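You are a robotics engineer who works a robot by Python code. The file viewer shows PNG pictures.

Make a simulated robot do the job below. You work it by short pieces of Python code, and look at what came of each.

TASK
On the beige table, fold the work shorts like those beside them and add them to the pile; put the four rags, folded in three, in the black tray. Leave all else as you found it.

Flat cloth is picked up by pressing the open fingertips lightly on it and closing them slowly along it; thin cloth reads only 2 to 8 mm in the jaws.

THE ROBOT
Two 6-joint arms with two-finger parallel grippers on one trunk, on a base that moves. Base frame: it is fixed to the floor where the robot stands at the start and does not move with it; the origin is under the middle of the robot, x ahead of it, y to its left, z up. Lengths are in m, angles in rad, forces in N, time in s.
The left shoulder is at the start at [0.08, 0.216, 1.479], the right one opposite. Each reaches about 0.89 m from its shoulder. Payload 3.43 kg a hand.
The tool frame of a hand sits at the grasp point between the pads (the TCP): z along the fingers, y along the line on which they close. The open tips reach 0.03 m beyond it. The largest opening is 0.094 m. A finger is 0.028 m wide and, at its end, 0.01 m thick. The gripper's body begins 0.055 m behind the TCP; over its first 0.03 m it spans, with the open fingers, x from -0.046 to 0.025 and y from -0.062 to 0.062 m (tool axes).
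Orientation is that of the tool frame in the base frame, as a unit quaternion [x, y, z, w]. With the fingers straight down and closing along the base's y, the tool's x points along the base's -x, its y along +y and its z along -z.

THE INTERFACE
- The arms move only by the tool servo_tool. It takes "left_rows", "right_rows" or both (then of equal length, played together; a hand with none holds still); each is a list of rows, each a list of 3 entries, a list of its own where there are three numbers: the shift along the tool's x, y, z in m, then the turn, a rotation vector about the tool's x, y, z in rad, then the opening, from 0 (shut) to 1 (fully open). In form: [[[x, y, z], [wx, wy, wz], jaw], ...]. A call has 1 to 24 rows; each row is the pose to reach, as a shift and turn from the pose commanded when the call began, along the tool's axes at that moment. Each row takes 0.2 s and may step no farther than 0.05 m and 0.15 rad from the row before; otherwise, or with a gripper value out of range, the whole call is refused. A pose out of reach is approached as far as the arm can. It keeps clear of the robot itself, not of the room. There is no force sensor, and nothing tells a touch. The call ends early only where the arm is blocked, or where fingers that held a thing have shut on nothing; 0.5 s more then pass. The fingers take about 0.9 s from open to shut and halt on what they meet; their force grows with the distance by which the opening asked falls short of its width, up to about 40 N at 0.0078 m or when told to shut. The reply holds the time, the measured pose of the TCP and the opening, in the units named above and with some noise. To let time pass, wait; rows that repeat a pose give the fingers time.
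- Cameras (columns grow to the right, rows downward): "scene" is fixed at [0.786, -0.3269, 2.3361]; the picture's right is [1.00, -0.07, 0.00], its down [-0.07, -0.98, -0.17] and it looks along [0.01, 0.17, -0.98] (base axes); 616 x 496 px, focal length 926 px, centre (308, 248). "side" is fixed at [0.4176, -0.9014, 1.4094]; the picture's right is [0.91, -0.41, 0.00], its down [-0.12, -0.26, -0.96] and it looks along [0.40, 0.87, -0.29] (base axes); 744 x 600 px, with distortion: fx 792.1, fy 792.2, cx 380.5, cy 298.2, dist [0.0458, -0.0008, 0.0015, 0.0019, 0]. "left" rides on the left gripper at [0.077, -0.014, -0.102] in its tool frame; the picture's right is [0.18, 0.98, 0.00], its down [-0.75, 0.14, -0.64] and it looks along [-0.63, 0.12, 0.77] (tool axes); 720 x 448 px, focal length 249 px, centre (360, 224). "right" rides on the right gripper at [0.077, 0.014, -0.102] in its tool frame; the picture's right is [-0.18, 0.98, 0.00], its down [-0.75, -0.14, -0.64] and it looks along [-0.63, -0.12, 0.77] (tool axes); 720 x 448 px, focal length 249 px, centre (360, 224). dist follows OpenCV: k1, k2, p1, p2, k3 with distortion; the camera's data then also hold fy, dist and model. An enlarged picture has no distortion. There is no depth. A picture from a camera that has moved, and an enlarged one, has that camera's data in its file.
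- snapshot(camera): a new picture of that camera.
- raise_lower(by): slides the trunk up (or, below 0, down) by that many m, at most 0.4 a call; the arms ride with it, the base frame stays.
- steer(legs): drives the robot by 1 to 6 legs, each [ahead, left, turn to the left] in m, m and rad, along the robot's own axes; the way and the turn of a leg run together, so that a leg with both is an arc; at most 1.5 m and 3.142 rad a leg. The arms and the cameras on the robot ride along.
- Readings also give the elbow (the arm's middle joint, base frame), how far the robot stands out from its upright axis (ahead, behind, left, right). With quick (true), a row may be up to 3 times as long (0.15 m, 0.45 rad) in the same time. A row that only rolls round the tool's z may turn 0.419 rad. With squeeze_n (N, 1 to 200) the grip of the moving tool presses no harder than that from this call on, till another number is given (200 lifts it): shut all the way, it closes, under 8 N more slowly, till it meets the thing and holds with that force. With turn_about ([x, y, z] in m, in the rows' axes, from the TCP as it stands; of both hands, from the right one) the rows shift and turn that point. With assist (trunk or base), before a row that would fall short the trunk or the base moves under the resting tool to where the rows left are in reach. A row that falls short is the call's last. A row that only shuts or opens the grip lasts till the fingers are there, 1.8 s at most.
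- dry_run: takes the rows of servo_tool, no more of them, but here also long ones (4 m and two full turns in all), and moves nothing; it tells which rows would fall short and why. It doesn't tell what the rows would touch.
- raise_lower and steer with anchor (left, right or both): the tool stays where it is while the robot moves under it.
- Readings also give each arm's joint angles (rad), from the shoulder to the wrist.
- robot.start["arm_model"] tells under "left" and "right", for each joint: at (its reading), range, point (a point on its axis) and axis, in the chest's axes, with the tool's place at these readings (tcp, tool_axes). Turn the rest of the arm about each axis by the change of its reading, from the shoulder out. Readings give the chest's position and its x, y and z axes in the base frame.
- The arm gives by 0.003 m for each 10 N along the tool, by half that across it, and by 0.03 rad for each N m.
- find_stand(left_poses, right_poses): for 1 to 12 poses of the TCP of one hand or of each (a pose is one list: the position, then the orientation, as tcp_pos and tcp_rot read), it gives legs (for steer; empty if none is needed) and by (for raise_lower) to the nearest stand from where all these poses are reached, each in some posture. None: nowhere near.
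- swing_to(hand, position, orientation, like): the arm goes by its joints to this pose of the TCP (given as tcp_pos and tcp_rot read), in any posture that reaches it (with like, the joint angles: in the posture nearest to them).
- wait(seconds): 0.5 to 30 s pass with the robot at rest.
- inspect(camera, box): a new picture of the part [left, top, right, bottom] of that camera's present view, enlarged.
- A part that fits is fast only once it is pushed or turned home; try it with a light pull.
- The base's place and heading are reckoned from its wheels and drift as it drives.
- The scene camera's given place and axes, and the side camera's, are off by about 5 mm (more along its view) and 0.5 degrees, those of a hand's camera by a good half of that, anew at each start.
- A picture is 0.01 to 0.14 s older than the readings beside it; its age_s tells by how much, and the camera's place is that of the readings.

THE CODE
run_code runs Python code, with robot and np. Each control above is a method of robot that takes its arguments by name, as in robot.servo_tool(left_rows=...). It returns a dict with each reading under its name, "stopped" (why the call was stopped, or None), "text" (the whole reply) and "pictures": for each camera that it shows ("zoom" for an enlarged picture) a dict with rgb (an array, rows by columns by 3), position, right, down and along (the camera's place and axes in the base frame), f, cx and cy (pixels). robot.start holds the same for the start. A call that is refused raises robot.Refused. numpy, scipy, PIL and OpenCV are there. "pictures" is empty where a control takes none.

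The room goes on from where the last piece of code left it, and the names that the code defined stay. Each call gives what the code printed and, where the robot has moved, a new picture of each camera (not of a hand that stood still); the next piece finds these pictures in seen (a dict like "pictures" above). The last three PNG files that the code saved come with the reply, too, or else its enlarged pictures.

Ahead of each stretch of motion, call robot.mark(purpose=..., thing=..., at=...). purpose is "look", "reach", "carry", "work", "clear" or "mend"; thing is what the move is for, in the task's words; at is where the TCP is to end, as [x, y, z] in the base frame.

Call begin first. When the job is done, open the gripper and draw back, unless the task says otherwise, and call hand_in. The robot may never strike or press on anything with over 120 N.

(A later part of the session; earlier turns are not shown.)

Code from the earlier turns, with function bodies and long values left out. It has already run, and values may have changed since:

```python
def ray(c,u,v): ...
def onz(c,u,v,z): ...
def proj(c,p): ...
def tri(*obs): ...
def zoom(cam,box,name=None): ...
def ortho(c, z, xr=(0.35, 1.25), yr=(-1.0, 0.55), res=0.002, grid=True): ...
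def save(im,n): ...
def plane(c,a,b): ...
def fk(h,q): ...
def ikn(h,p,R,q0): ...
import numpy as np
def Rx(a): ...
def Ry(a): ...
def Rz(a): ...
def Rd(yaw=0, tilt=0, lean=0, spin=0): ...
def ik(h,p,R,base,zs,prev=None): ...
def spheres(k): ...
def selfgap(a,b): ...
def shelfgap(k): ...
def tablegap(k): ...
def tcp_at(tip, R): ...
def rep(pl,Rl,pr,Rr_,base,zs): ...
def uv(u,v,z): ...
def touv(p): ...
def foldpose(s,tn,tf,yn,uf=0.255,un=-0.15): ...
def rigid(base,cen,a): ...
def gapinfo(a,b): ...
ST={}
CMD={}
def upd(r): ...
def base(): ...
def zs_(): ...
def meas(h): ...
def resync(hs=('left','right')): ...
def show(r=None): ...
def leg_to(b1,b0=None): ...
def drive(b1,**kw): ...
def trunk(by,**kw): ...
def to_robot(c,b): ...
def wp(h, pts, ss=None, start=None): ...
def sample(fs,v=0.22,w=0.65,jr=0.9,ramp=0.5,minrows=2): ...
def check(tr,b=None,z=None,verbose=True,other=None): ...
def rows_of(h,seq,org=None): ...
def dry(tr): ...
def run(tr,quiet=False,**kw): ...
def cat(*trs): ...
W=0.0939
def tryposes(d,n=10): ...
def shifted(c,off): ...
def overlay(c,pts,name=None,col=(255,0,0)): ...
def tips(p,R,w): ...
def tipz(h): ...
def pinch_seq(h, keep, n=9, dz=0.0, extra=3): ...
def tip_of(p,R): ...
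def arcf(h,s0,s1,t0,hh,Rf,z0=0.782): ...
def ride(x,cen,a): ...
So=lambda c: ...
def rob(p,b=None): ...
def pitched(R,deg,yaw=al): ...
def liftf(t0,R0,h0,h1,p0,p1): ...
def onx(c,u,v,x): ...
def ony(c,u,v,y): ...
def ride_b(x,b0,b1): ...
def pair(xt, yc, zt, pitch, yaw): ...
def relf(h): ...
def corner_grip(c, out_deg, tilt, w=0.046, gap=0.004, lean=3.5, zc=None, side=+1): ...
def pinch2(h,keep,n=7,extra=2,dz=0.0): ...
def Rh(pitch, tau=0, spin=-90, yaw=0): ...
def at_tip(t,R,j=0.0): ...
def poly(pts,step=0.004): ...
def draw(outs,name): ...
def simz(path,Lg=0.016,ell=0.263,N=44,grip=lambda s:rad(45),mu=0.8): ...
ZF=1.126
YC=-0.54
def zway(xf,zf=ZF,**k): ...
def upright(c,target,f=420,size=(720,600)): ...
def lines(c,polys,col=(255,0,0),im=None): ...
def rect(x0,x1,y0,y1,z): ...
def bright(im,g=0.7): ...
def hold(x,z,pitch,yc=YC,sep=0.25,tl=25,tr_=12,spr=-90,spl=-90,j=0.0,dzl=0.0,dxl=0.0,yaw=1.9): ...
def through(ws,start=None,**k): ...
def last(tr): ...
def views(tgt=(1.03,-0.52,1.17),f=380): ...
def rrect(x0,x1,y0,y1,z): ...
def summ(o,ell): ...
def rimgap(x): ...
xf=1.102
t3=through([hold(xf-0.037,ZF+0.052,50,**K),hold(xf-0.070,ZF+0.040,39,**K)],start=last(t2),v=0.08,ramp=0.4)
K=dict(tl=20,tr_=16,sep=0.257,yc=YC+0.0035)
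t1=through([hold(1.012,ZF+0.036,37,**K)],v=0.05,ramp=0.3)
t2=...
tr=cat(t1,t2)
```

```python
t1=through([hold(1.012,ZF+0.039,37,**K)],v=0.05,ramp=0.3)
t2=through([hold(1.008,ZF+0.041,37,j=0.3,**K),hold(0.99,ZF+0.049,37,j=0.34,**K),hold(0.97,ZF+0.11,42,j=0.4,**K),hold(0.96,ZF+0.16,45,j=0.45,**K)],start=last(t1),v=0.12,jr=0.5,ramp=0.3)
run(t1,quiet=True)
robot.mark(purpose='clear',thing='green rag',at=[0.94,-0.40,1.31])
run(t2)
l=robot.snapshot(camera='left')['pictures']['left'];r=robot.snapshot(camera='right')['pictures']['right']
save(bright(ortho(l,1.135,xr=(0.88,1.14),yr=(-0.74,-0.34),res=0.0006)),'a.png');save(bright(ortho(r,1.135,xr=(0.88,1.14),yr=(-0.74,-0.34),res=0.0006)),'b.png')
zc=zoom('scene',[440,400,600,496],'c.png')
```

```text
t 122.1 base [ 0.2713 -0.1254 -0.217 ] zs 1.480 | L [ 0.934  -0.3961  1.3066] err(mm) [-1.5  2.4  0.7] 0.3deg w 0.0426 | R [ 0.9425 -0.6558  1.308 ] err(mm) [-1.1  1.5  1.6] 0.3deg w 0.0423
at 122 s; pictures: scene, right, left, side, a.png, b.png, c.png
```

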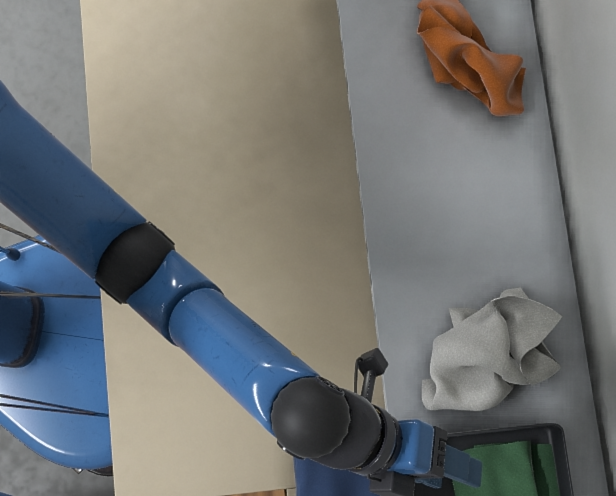

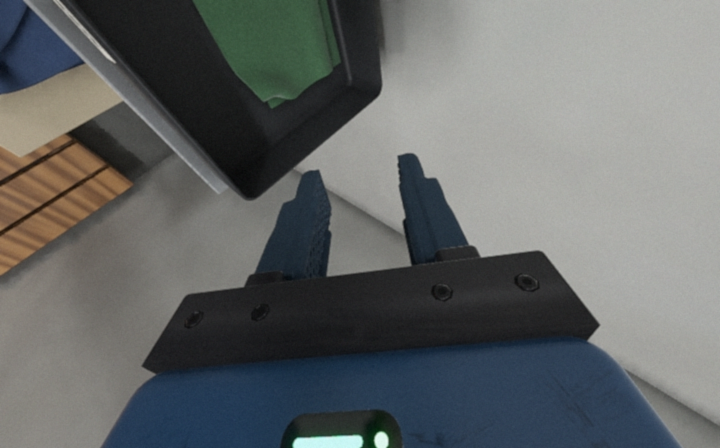

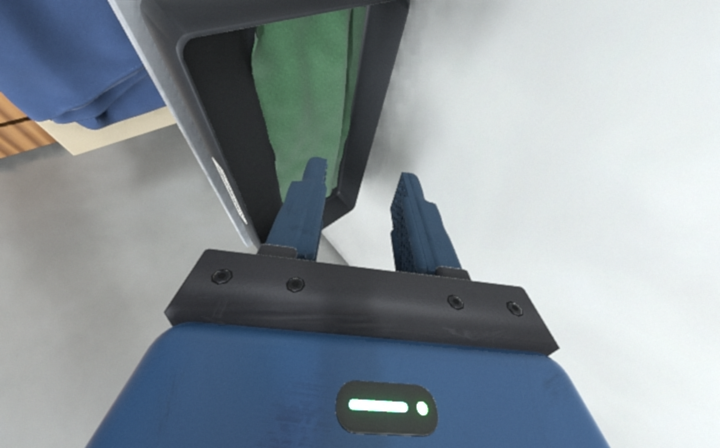

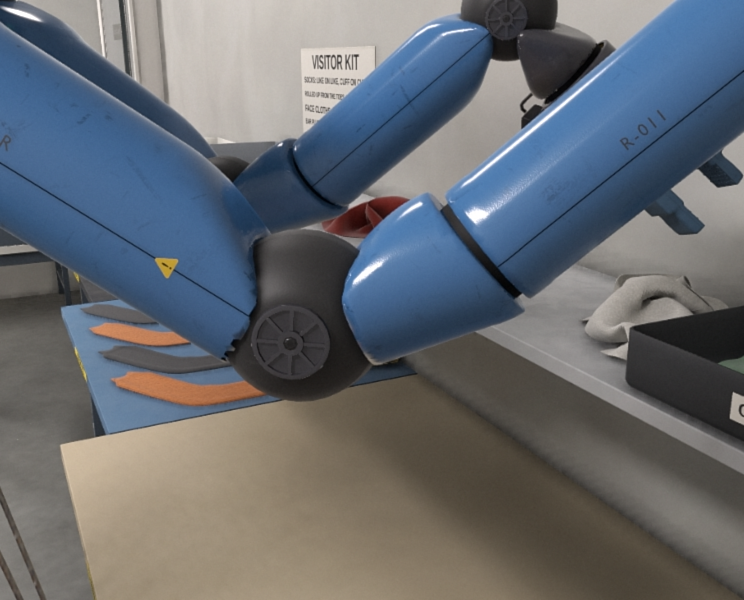

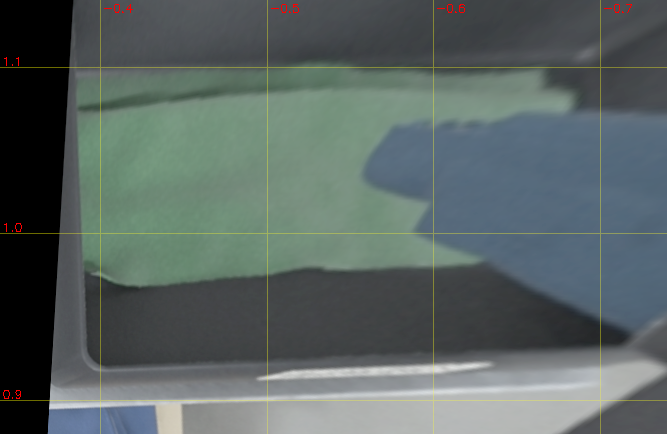

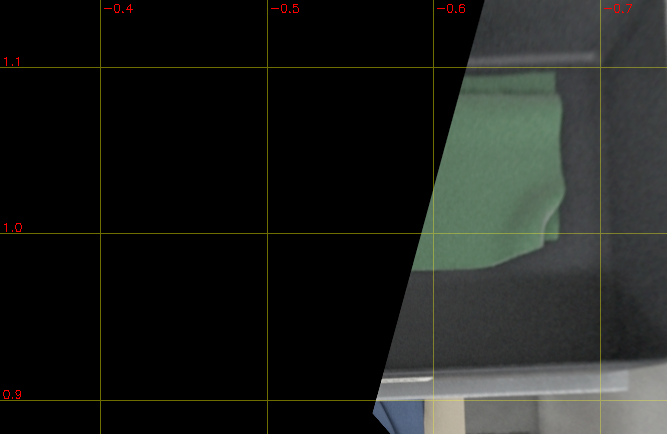

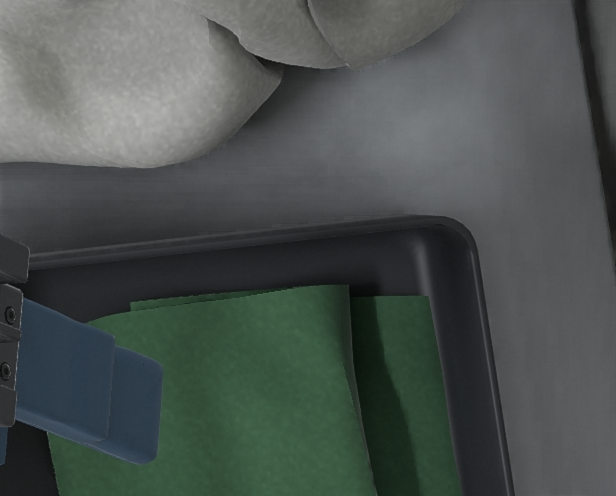

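```python
zl=zoom('left',[200,0,400,130]);zr=zoom('right',[180,0,380,130])
save(bright(ortho(zl,1.131,xr=(0.93,1.06),yr=(-0.55,-0.36),res=0.0003)),'a.png');save(bright(ortho(zr,1.131,xr=(0.93,1.06),yr=(-0.70,-0.53),res=0.0003)),'b.png')
RGl=Rd(-14,34);RGr=Rd(-8,34)
def rg(z,yl=-0.425,yr=-0.632,xl=0.975,xr=0.983,w=0.036): return dict(left=(tcp_at((xl,yl,z),RGl),RGl,w/W),right=(tcp_at((xr,yr,z),RGr),RGr,w/W))
g=rg(1.126);check({h:[g[h]] for h in g});print([rimgap(g[h]) for h in g])
for x,z,t in ((1.10,0.066,56),(1.10,0.066,52)):
    w={h:(tcp_at((x+dx,y,ZF+z),Rd(yw,t)),Rd(yw,t),0) for h,y,yw,dx in (('left',-0.44,-25,-0.004),('right',-0.62,-20,0.003))}
    print([(round(0.684-ik(h,*w[h][:2],base(),zs_())['dist'],3),round(rimgap(w[h]),3)) for h in w])
```

```text
1 rows {'self': (0.078, 0), 'Lreach': (0.011, 0), 'Llim': (0.546, 0), 'Lshelf': (0.008, 0), 'Ltable': (0.397, 0), 'Lsing': (1.15, 0), 'Rreach': (0.046, 0), 'Rlim': (0.733, 0), 'Rshelf': (0.008, 0), 'Rtable': (0.397, 0), 'Rsing': (1.275, 0)}
[0.006642454923540172, 0.012757878825529367]
[(np.float64(-0.014), 0.015), (np.float64(0.012), 0.015)]
[(np.float64(-0.021), 0.015), (np.float64(0.004), 0.015)]
at 122 s; pictures: a.png, b.png
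```

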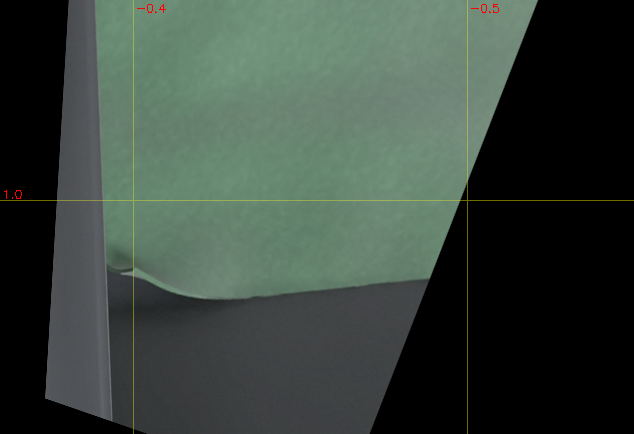

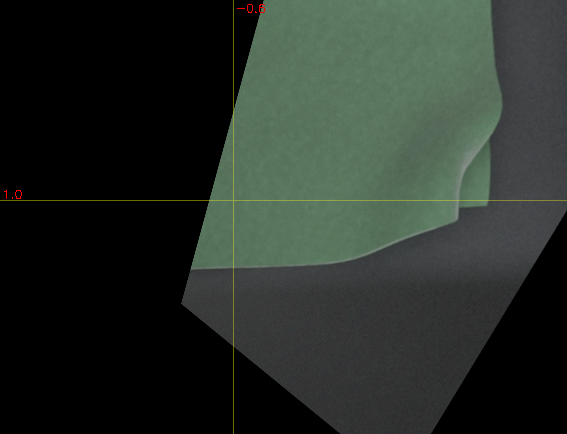

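```python
robot.mark(purpose='mend',thing='green rag',at=[0.965,-0.42,1.16])
trunk(-0.05)
for h in CMD: CMD[h][2]=0.45
g=rg(1.175)
tr=through([rg(1.215,xl=0.97,xr=0.977),g],v=0.15,w=0.7);check(tr);print([min(rimgap(x) for x in tr[h]) for h in tr])
if 'every row' in dry(tr)['text']: run(tr)
zl=zoom('left',[240,20,480,170],'a.png');zr=zoom('right',[240,20,480,170],'b.png')
```

```text
t 123.3 base [ 0.2714 -0.1254 -0.217 ] zs 1.430 | L [ 0.9342 -0.3965  1.2575] err(mm) [0. 0. 0.] 0.0deg w 0.0426 | R [ 0.9424 -0.6552  1.2586] err(mm) [0. 0. 0.] 0.0deg w 0.0423
15 rows {'self': (0.062, 5), 'Lreach': (0.026, 14), 'Llim': (0.515, 8), 'Lshelf': (0.057, 14), 'Ltable': (0.385, 0), 'Lsing': (1.389, 14), 'Rreach': (0.062, 14), 'Rlim': (0.424, 11), 'Rshelf': (0.057, 14), 'Rtable': (0.381, 0), 'Rsing': (1.474, 0), 'L-dq': (-0.133, 3), 'R-dq': (-0.128, 3)}
[0.019811418079441635, 0.03832394485332696]
DRY: every row is in reach
t 126.8 base [ 0.2714 -0.1254 -0.217 ] zs 1.430 | L [ 0.9698 -0.4237  1.2064] err(mm) [-0.2  0.  -1.3] 0.2deg w 0.0366 | R [ 0.978 -0.632  1.207] err(mm) [ 0.1 -0.7 -0.7] 0.3deg w 0.0363
at 127 s; pictures: scene, right, left, side, a.png, b.png
```

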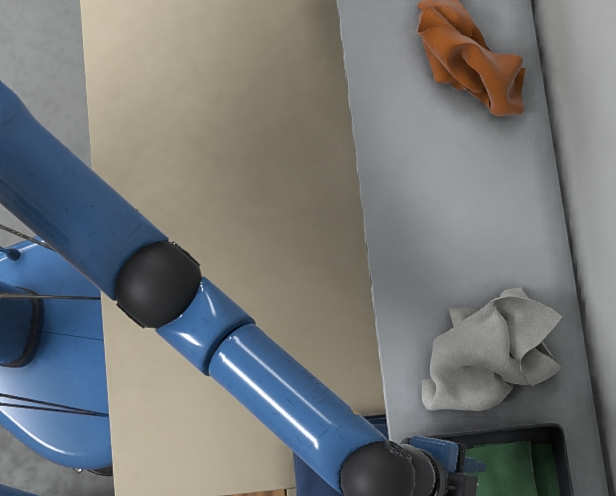

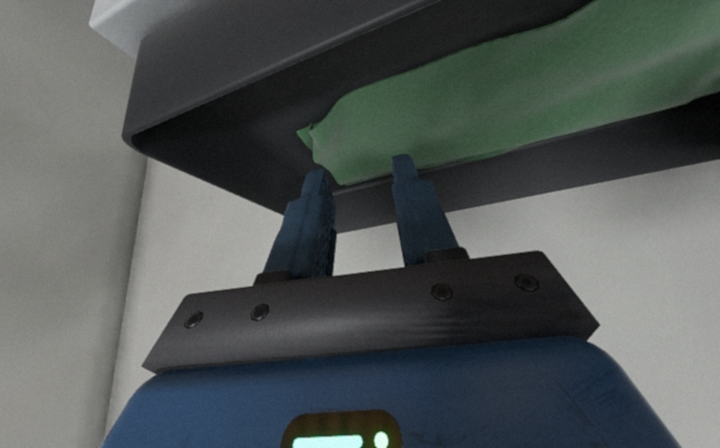

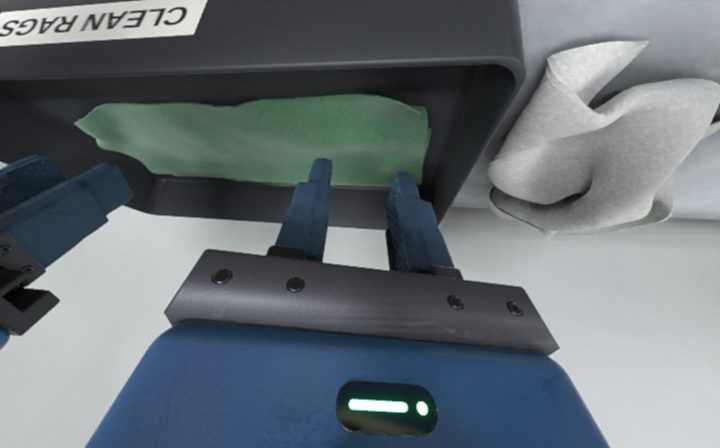

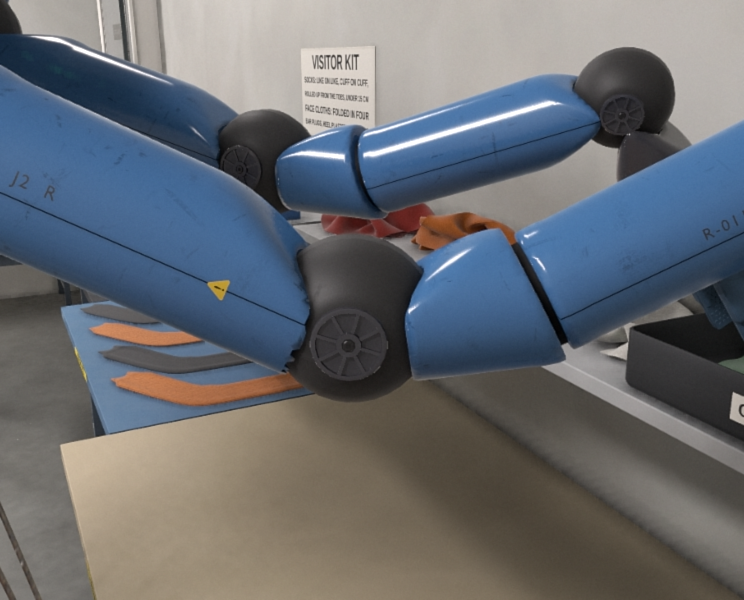

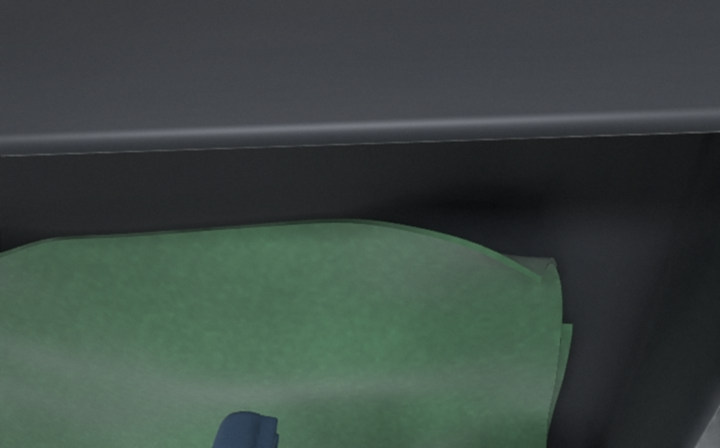

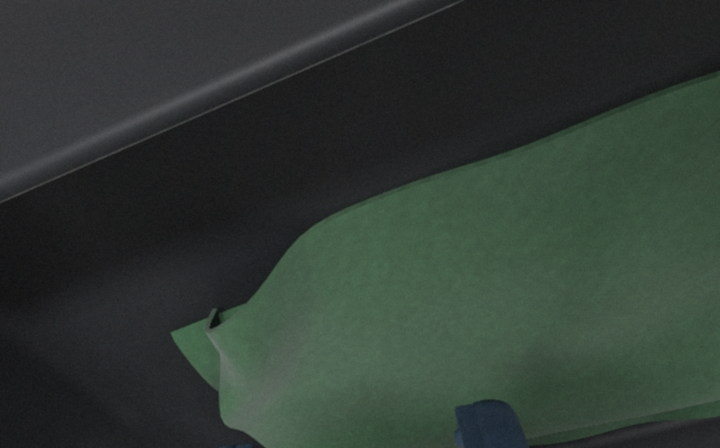

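```python
Le=seen['left'];Re=seen['right']
for z in (1.128,1.132): print(z,'L edge',onz(zl,350,220,z),onz(zl,50,240,z),'fold',onz(zl,553,260,z+0.003),'| R edge',onz(zr,330,216,z),onz(zr,520,148,z),'fold',onz(zr,172,333,z+0.003))
print('fold corner R',tri((zr,172,333),(r,271,108)),tri((zr,172,333),(Le,74,123)))
print('corner L',tri((zl,542,277),(l,254,32)))
print('near fold L',tri((zl,553,260),(So(zc),131,302)),'bottom corner',tri((zl,572,324),(So(zc),430,296)))
wL2=zoom('left',[470,20,720,250],'c.png')
```

```text
1.128 L edge [ 0.9712 -0.4344  1.128 ] [ 0.9781 -0.5033  1.128 ] fold [ 0.9778 -0.3924  1.131 ] | R edge [ 0.9792 -0.6305  1.128 ] [ 0.978  -0.5918  1.128 ] fold [ 0.9947 -0.6763  1.131 ]
1.132 L edge [ 0.9671 -0.4336  1.132 ] [ 0.9738 -0.5002  1.132 ] fold [ 0.9734 -0.3929  1.135 ] | R edge [ 0.9753 -0.6295  1.132 ] [ 0.9741 -0.5921  1.132 ] fold [ 0.9901 -0.6737  1.135 ]
fold corner R (array([ 1.0007, -0.679 ,  1.1256]), [0.0007, 0.0007]) (array([ 1.0014, -0.6787,  1.1292]), [0.003, 0.003])
corner L (array([ 0.9756, -0.394 ,  1.1361]), [0.0011, 0.0011])
near fold L (array([ 1.0052, -0.3885,  1.106 ]), [0.0003, 0.0003]) bottom corner (array([ 1.1182, -0.3814,  1.0409]), [0.0162, 0.0162])
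at 127 s; pictures: c.png
```

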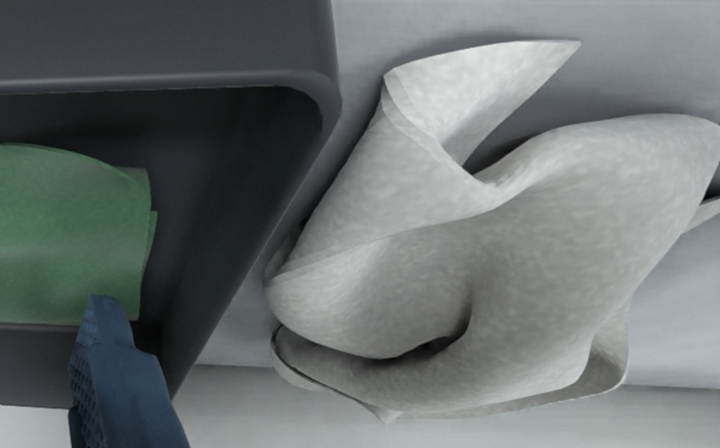

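```python
g=rg(1.1245,yl=-0.428,yr=-0.630,xl=0.979,xr=0.986)
tr=through([g],v=0.07,ramp=0.4);print([min(rimgap(x) for x in tr[h]) for h in tr])
run(tr);print(tipz('left'),tipz('right'))
zl=zoom('left',[240,90,480,240],'a.png');zr=zoom('right',[240,90,480,240],'b.png')
```

```text
[0.008879491367369796, 0.011257878825529533]
t 128.3 base [ 0.2714 -0.1254 -0.217 ] zs 1.430 | L [ 0.9728 -0.426   1.1583] err(mm) [-1.2  0.7  1.1] 0.2deg w 0.0366 | R [ 0.98   -0.6294  1.1583] err(mm) [-0.9 -0.1  1.1] 0.4deg w 0.0363
1.1256097180144489 1.1256180833903706
at 128 s; pictures: scene, right, left, side, a.png, b.png
```

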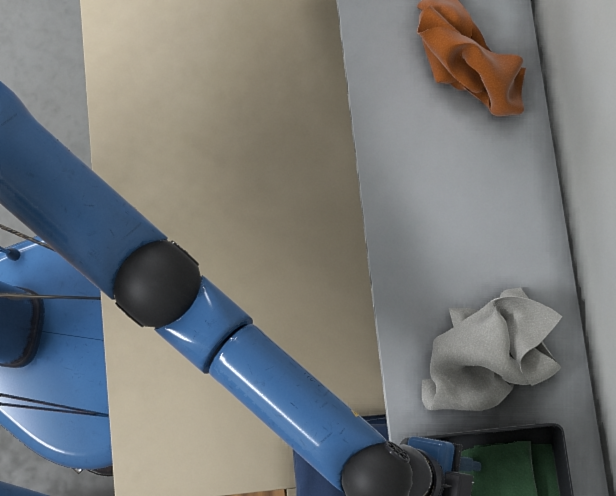

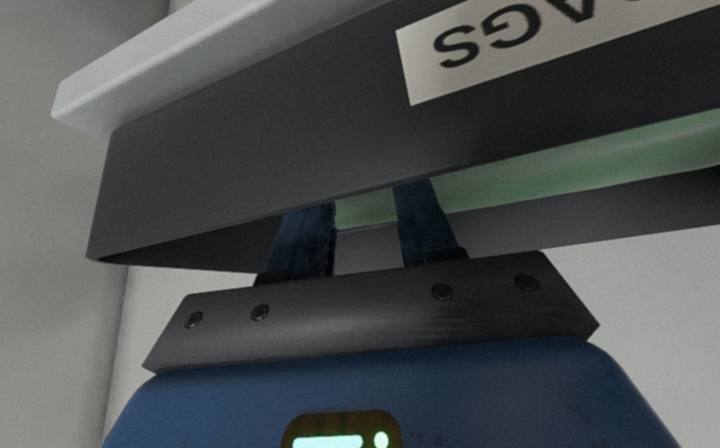

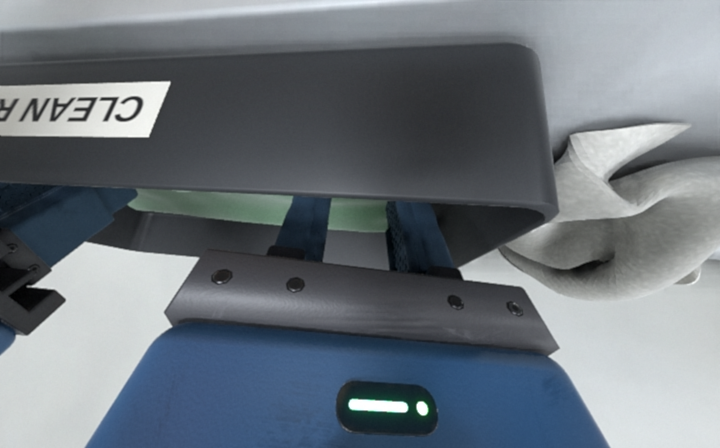

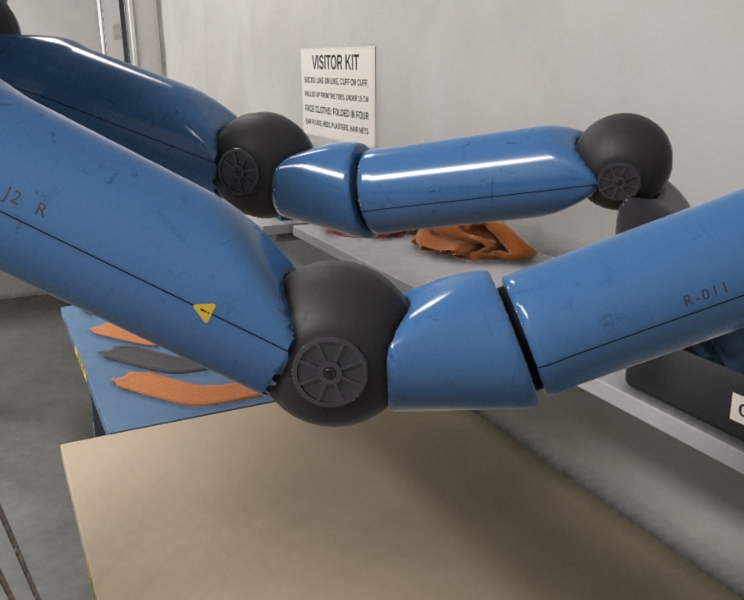

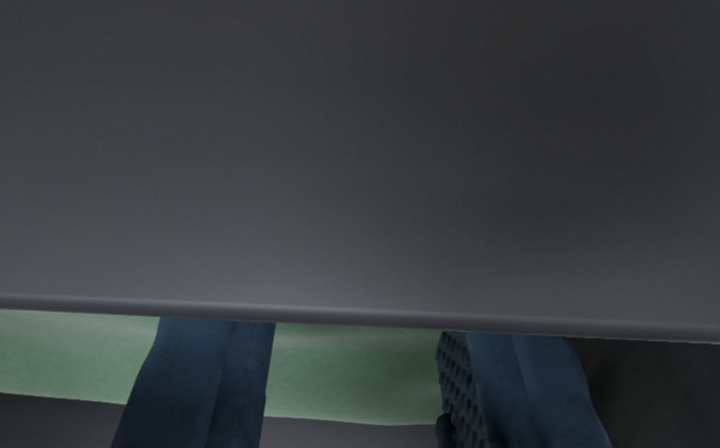

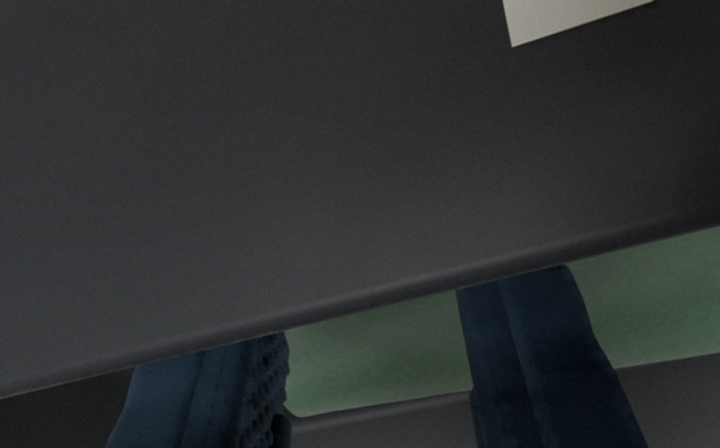

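```python
run(dict(left=pinch2('left',-1,n=6),right=pinch2('right',+1,n=6)))
tl_=tip_of(*CMD['left'][:2]);tr__=tip_of(*CMD['right'][:2]);print(tl_,tr__)
ZF=1.124
def sg(x,h,t,yl,yr):
    Rl=Rd(yl,t);R2=Rd(yr,t)
    return dict(left=(tcp_at((x-0.003,tl_[1],ZF+h),Rl),Rl,0.0),right=(tcp_at((x+0.003,tr__[1],ZF+h),R2),R2,0.0))
tr=through([sg(0.992,0.03,36,-16,-9),sg(1.025,0.066,44,-24,-13)],v=0.08,ramp=0.3);check(tr);print([min(rimgap(x) for x in tr[h]) for h in tr])
if min(ST['left_gripper_width'],ST['right_gripper_width'])>0.001: run(tr)
zl=zoom('left',[200,60,520,260],'a.png');zr=zoom('right',[200,60,520,260],'b.png');zc=zoom('scene',[440,400,600,496],'c.png')
```

```text
t 130.0 base [ 0.2714 -0.1254 -0.217 ] zs 1.430 | L [ 0.9697 -0.442   1.1583] err(mm) [-0.3  0.8  0.7] 0.3deg w 0.0021 | R [ 0.9825 -0.6134  1.1583] err(mm) [-0.7 -0.5  0.7] 0.3deg w 0.0000
[ 0.975  -0.444   1.1249] [ 0.9883 -0.6137  1.1249]
7 rows {'self': (0.042, 1), 'Lreach': (0.008, 0), 'Llim': (0.483, 0), 'Lshelf': (0.014, 0), 'Ltable': (0.402, 0), 'Lsing': (1.117, 6), 'Rreach': (0.06, 0), 'Rlim': (0.594, 2), 'Rshelf': (0.013, 0), 'Rtable': (0.401, 0), 'Rsing': (1.288, 6), 'L-dq': (-0.059, 3), 'R-dq': (-0.043, 5)}
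[0.01769068987051514, 0.016986911725550537]
at 130 s; pictures: scene, right, left, side, a.png, b.png, c.png
```

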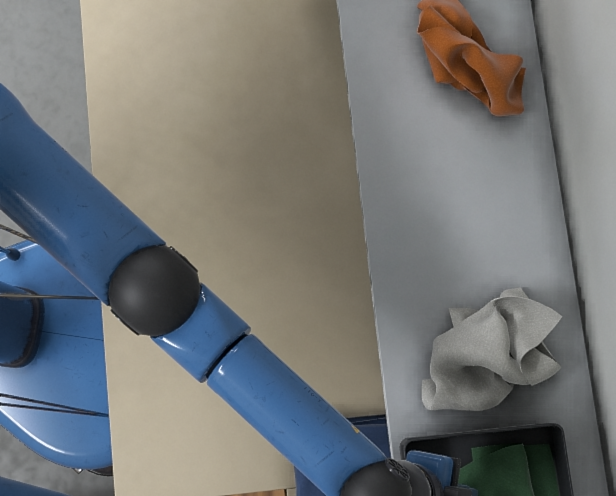

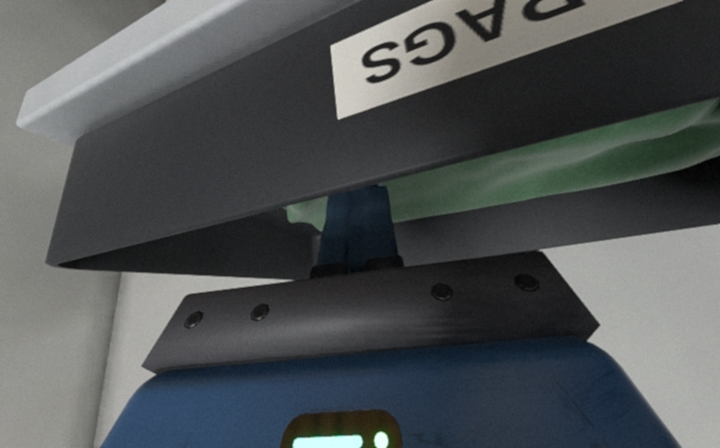

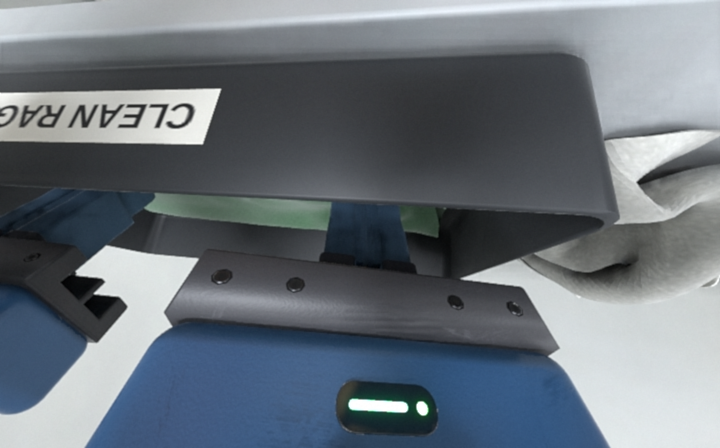

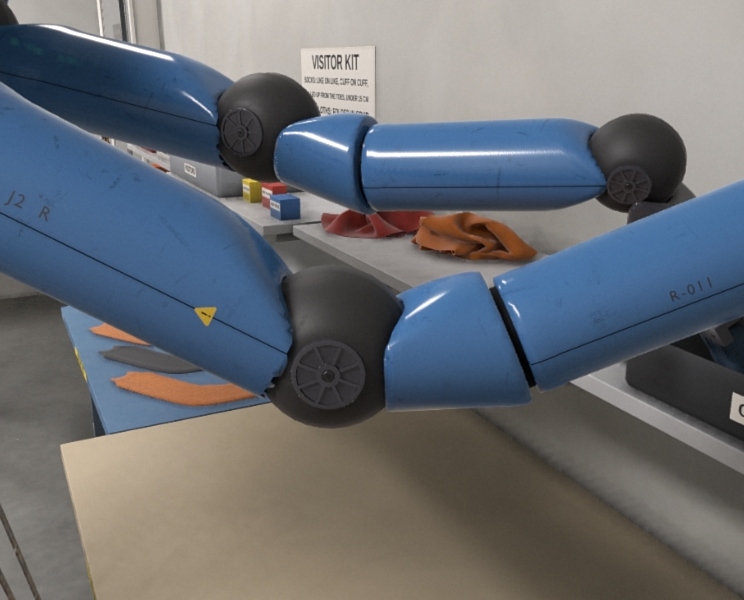

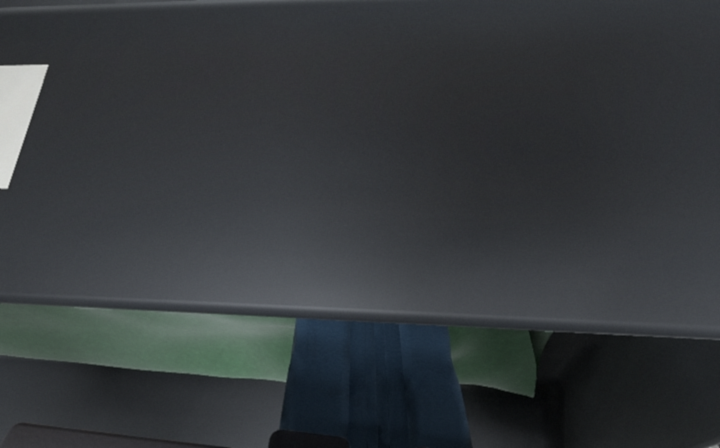

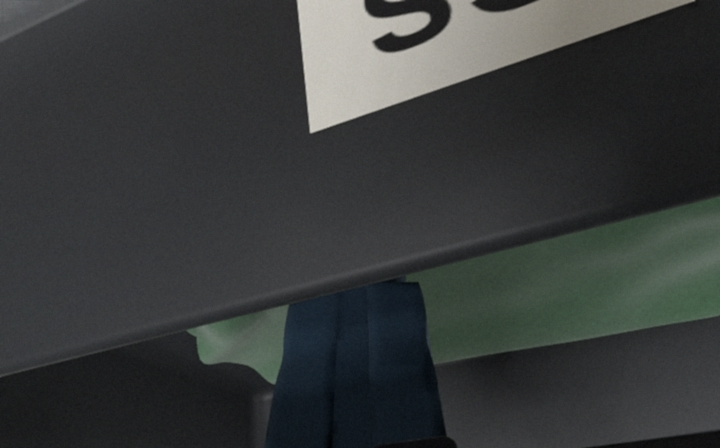

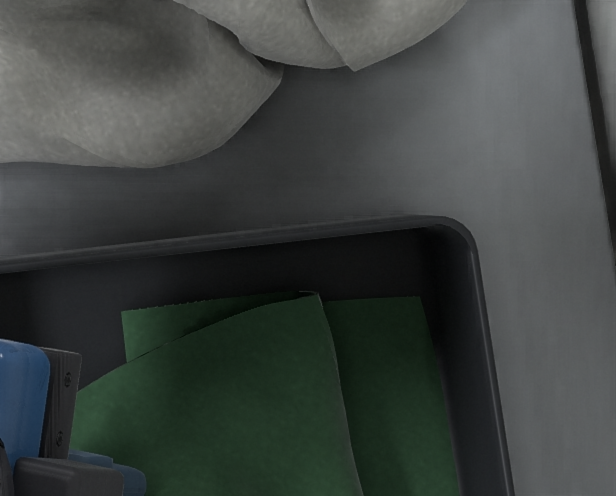

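```python
p,R,_=CMD['right']
tr=sample(dict(right=wp('right',[(p+[0,-0.003,0.012],None,0.05),(p+[0,-0.02,0.05],None,0.05/W)])),v=0.1)
run(tr)
zr=zoom('right',[240,20,480,170],'b.png')
save(bright(ortho(zr,1.128,xr=(0.93,1.06),yr=(-0.70,-0.53),res=0.0003)),'a.png')
```

```text
t 131.7 base [ 0.2714 -0.1254 -0.217 ] zs 1.430 | L [ 0.97   -0.4422  1.1583] err(mm) [0.  0.6 0.7] 0.3deg w 0.0021 | R [ 0.9826 -0.6332  1.2075] err(mm) [-0.6 -0.3 -0.1] 0.5deg w 0.0504
at 132 s; pictures: scene, right, side, b.png, a.png
```

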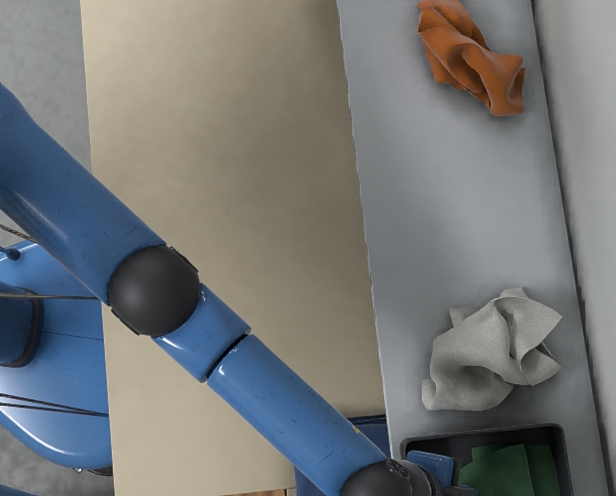

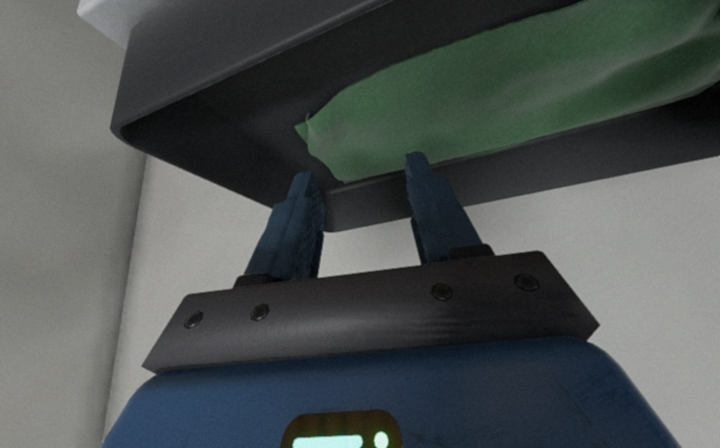

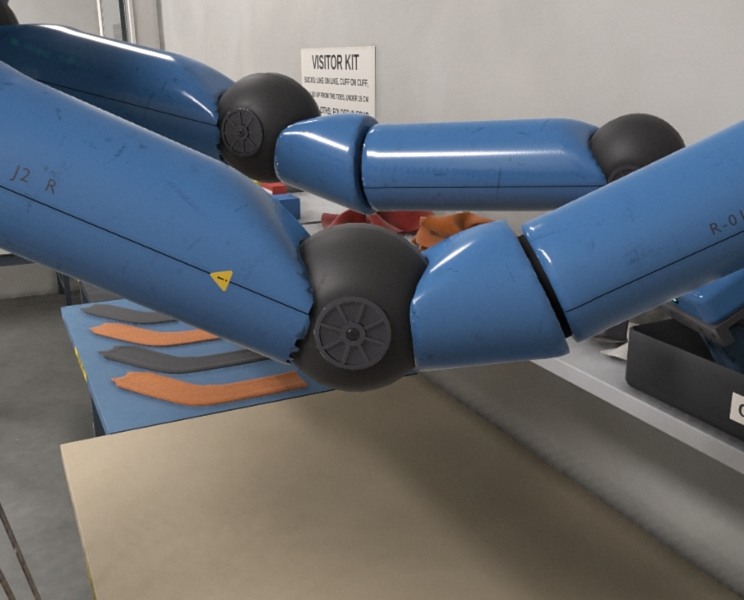

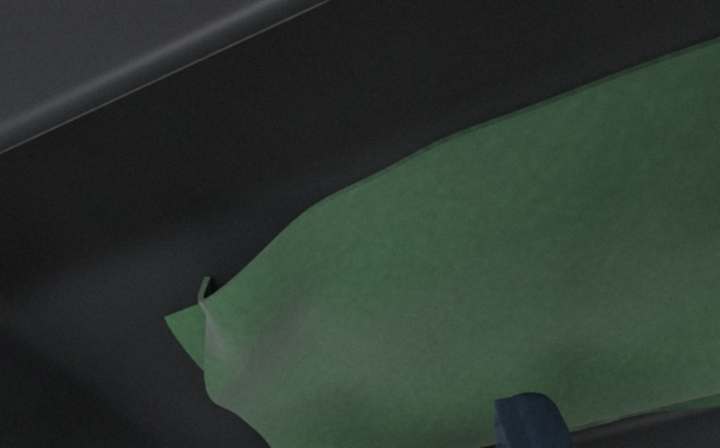

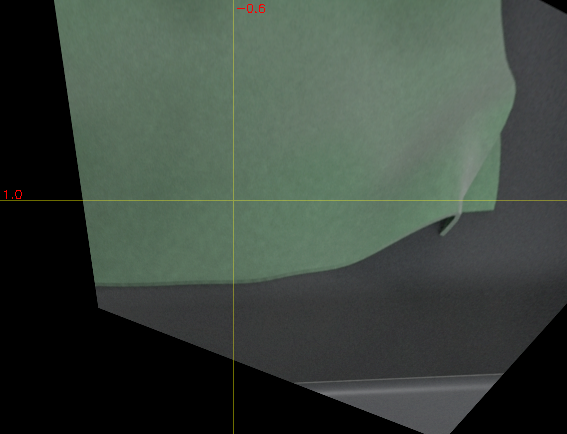

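```python
Rq=Rd(-3,34,2.5)
gq=(tcp_at((0.9855,-0.645,1.1225),Rq),Rq,0.05/W)
tr=sample(dict(right=wp('right',[(gq[0]+[0,0,0.02],Rq,None),gq])),v=0.08,ramp=0.3);print(min(rimgap(x) for x in tr['right']))
run(tr);print(tipz('right'))
run(dict(right=pinch2('right',+1,n=8)))
```

```text
0.006549423649147427
t 132.9 base [ 0.2714 -0.1254 -0.217 ] zs 1.430 | L [ 0.9695 -0.442   1.1584] err(mm) [-0.5  0.8  0.8] 0.4deg w 0.0021 | R [ 0.9798 -0.6459  1.1577] err(mm) [-0.5  0.3  2.5] 0.6deg w 0.0504
1.1250457022832292
t 135.0 base [ 0.2714 -0.1254 -0.217 ] zs 1.430 | L [ 0.9693 -0.4424  1.1583] err(mm) [-0.7  0.4  0.7] 0.4deg w 0.0021 | R [ 0.9808 -0.6236  1.1579] err(mm) [-0.7 -0.9  2.3] 0.4deg w 0.0018
at 135 s; pictures: scene, right, side
```

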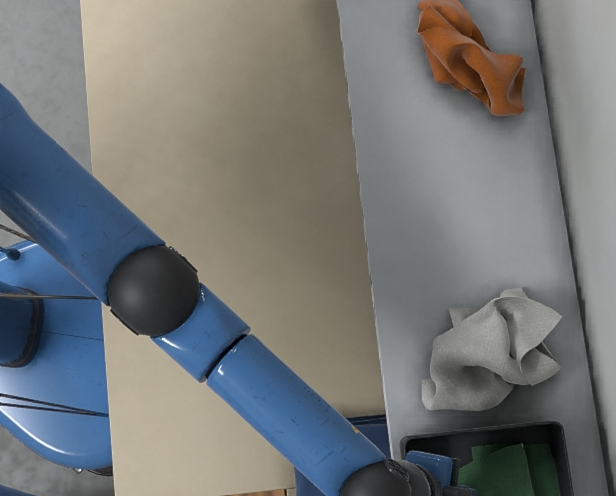

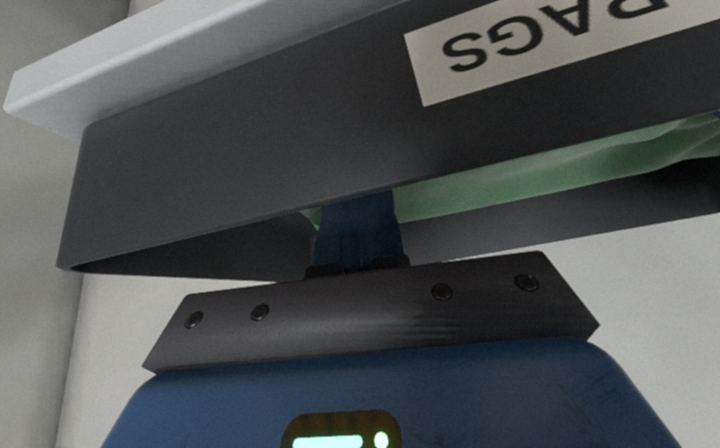

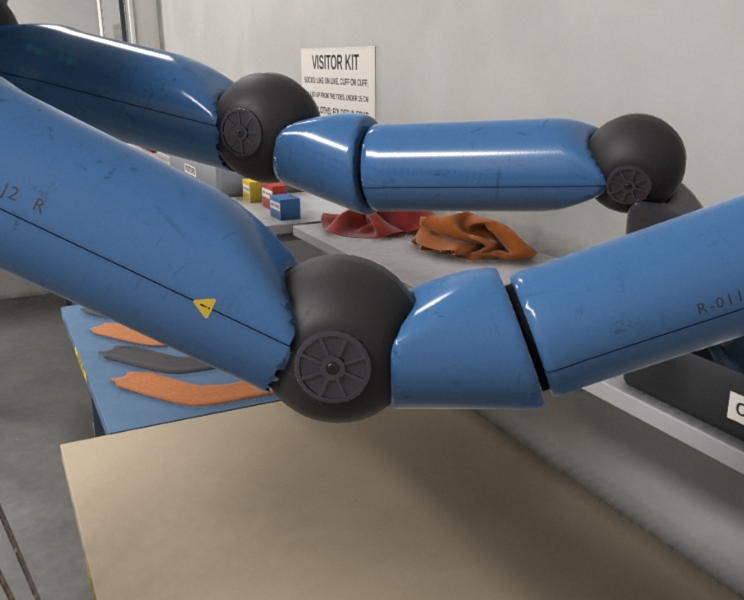

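```python
tl_=tip_of(*CMD['left'][:2]);tr__=tip_of(*CMD['right'][:2]);print(tl_,tr__)
tr=through([sg(0.992,0.03,36,-16,-7),sg(1.025,0.066,44,-24,-13)],v=0.08,ramp=0.3);check(tr);print([min(rimgap(x) for x in tr[h]) for h in tr])
run(tr)
zl=zoom('left',[140,40,560,300],'a.png');zr=zoom('right',[200,40,620,300],'b.png');zc=zoom('scene',[440,400,600,496],'c.png')
```

```text
[ 0.975  -0.444   1.1249] [ 0.9867 -0.6215  1.1229]
7 rows {'self': (0.052, 2), 'Lreach': (0.008, 0), 'Llim': (0.482, 0), 'Lshelf': (0.014, 0), 'Ltable': (0.402, 0), 'Lsing': (1.117, 6), 'Rreach': (0.052, 0), 'Rlim': (0.601, 1), 'Rshelf': (0.011, 0), 'Rtable': (0.4, 0), 'Rsing': (1.279, 6), 'L-dq': (-0.059, 3), 'R-dq': (-0.044, 5)}
[0.017607048058005725, 0.013734706965969276]
t 137.0 base [ 0.2714 -0.1254 -0.217 ] zs 1.430 | L [ 1.0118 -0.4395  1.2206] err(mm) [-0.4  0.1 -0.7] 0.2deg w 0.0021 | R [ 1.0182 -0.6193  1.2201] err(mm) [ 0.7 -0.2 -1.2] 0.2deg w 0.0015
at 137 s; pictures: scene, right, left, side, a.png, b.png, c.png
```

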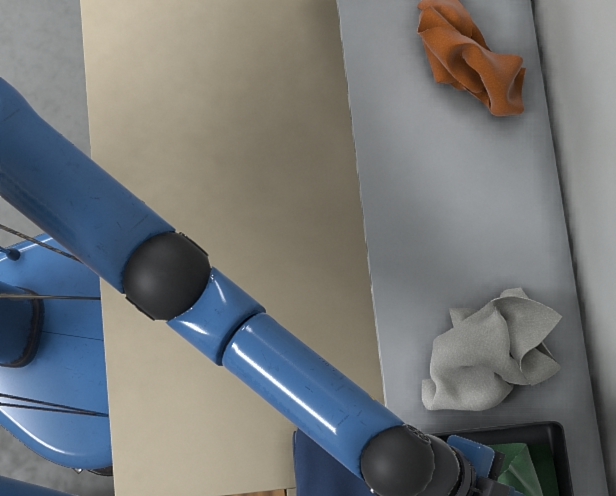

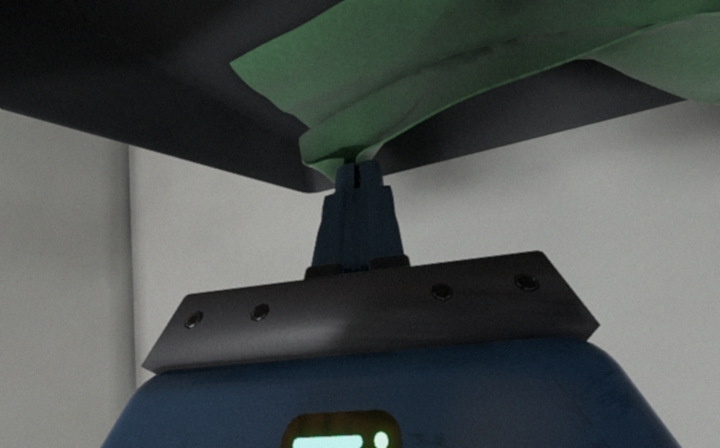

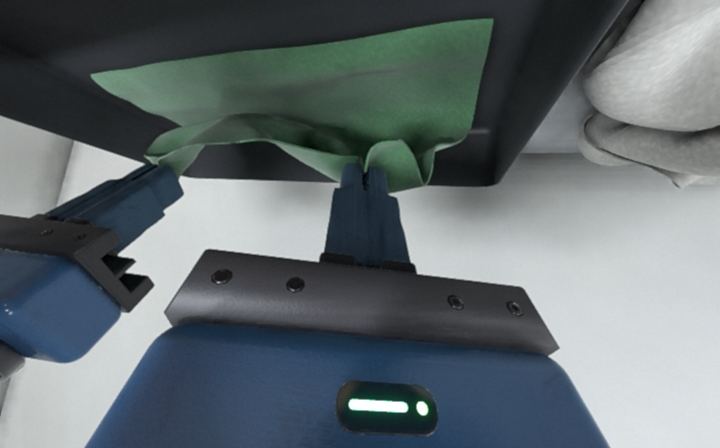

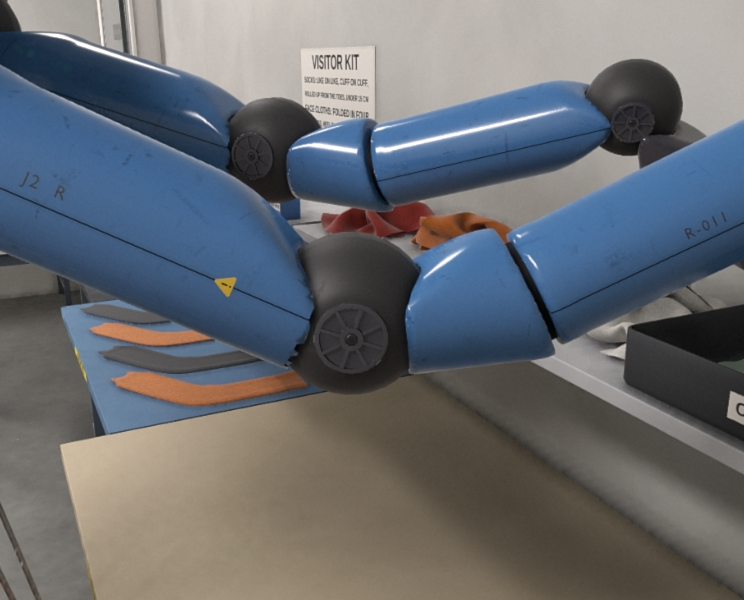

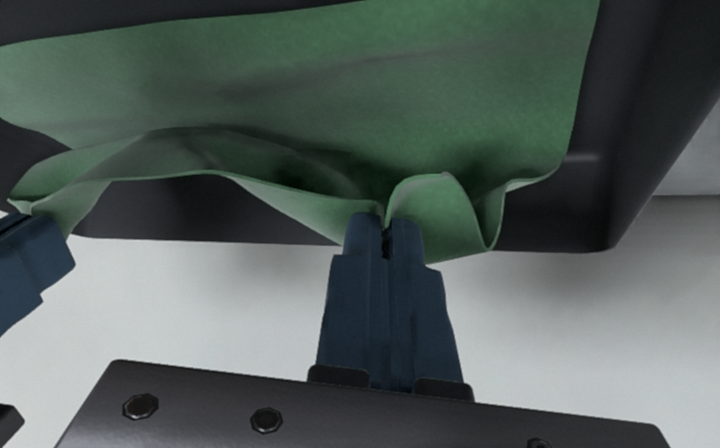

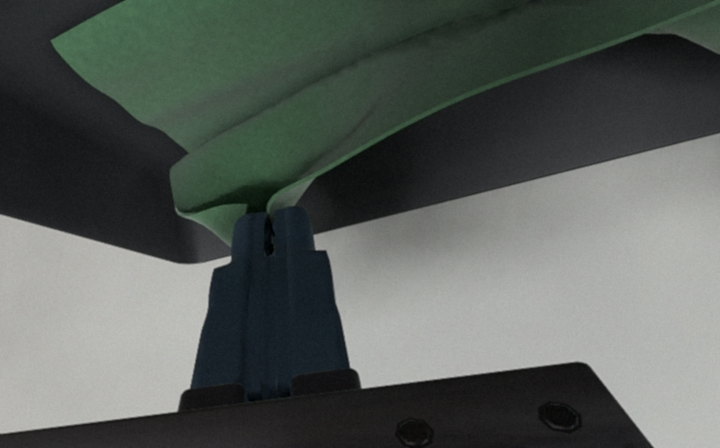

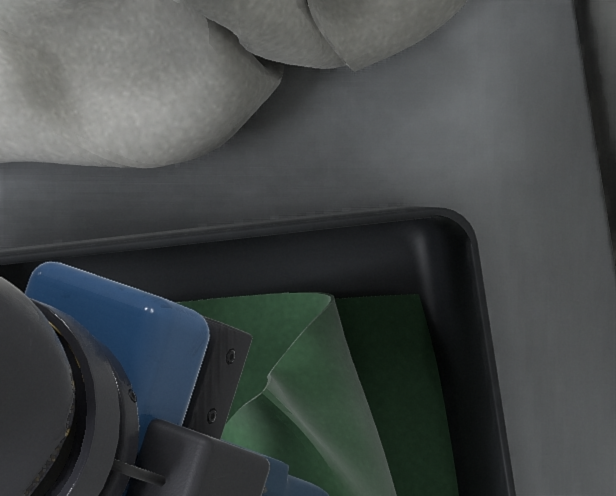

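```python
Lf=seen['left'];print('near fold',onz(Lf,492,19,1.129),onz(Lf,91,75,1.129),onz(Lf,300,45,1.129))
def sg(x,h,t,yl,yr,ya=-0.423,yb=-0.640,j=0.0):
    Rl=Rd(yl,t);R2=Rd(yr,t)
    return dict(left=(tcp_at((x-0.004,ya,ZF+h),Rl),Rl,j),right=(tcp_at((x+0.003,yb,ZF+h),R2),R2,j))
t1=through([sg(1.058,0.084,50,-28,-18),sg(1.101,0.070,56,-30,-22)],v=0.07,ramp=0.3)
check(t1);print([min(rimgap(x) for x in t1[h]) for h in t1])
if 'every row' in dry(t1)['text']: run(t1)
zl=zoom('left',[100,20,560,300],'a.png');zr=zoom('right',[200,20,660,300],'b.png');zc=zoom('scene',[440,400,600,496],'c.png')
```

```text
near fold [ 1.0001 -0.3863  1.129 ] [ 1.0017 -0.6717  1.129 ] [ 1.0001 -0.4841  1.129 ]
8 rows {'self': (0.065, 0), 'Lreach': (0.008, 7), 'Llim': (0.481, 7), 'Lshelf': (0.063, 7), 'Ltable': (0.41, 7), 'Lsing': (0.738, 7), 'Rreach': (0.013, 7), 'Rlim': (0.58, 7), 'Rshelf': (0.063, 7), 'Rtable': (0.41, 7), 'Rsing': (0.783, 7), 'L-dq': (-0.093, 6), 'R-dq': (-0.094, 6)}
[0.013721868007598708, 0.016999999999999904]
DRY: every row is in reach
t 139.1 base [ 0.2714 -0.1254 -0.217 ] zs 1.430 | L [ 1.0808 -0.4182  1.2223] err(mm) [-1.4 -3.7 -0.1] 1.0deg w 0.0024 | R [ 1.0895 -0.6284  1.2221] err(mm) [ 1.3  5.2 -0.3] 1.0deg w 0.0009
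at 139 s; pictures: scene, right, left, side, a.png, b.png, c.png
```

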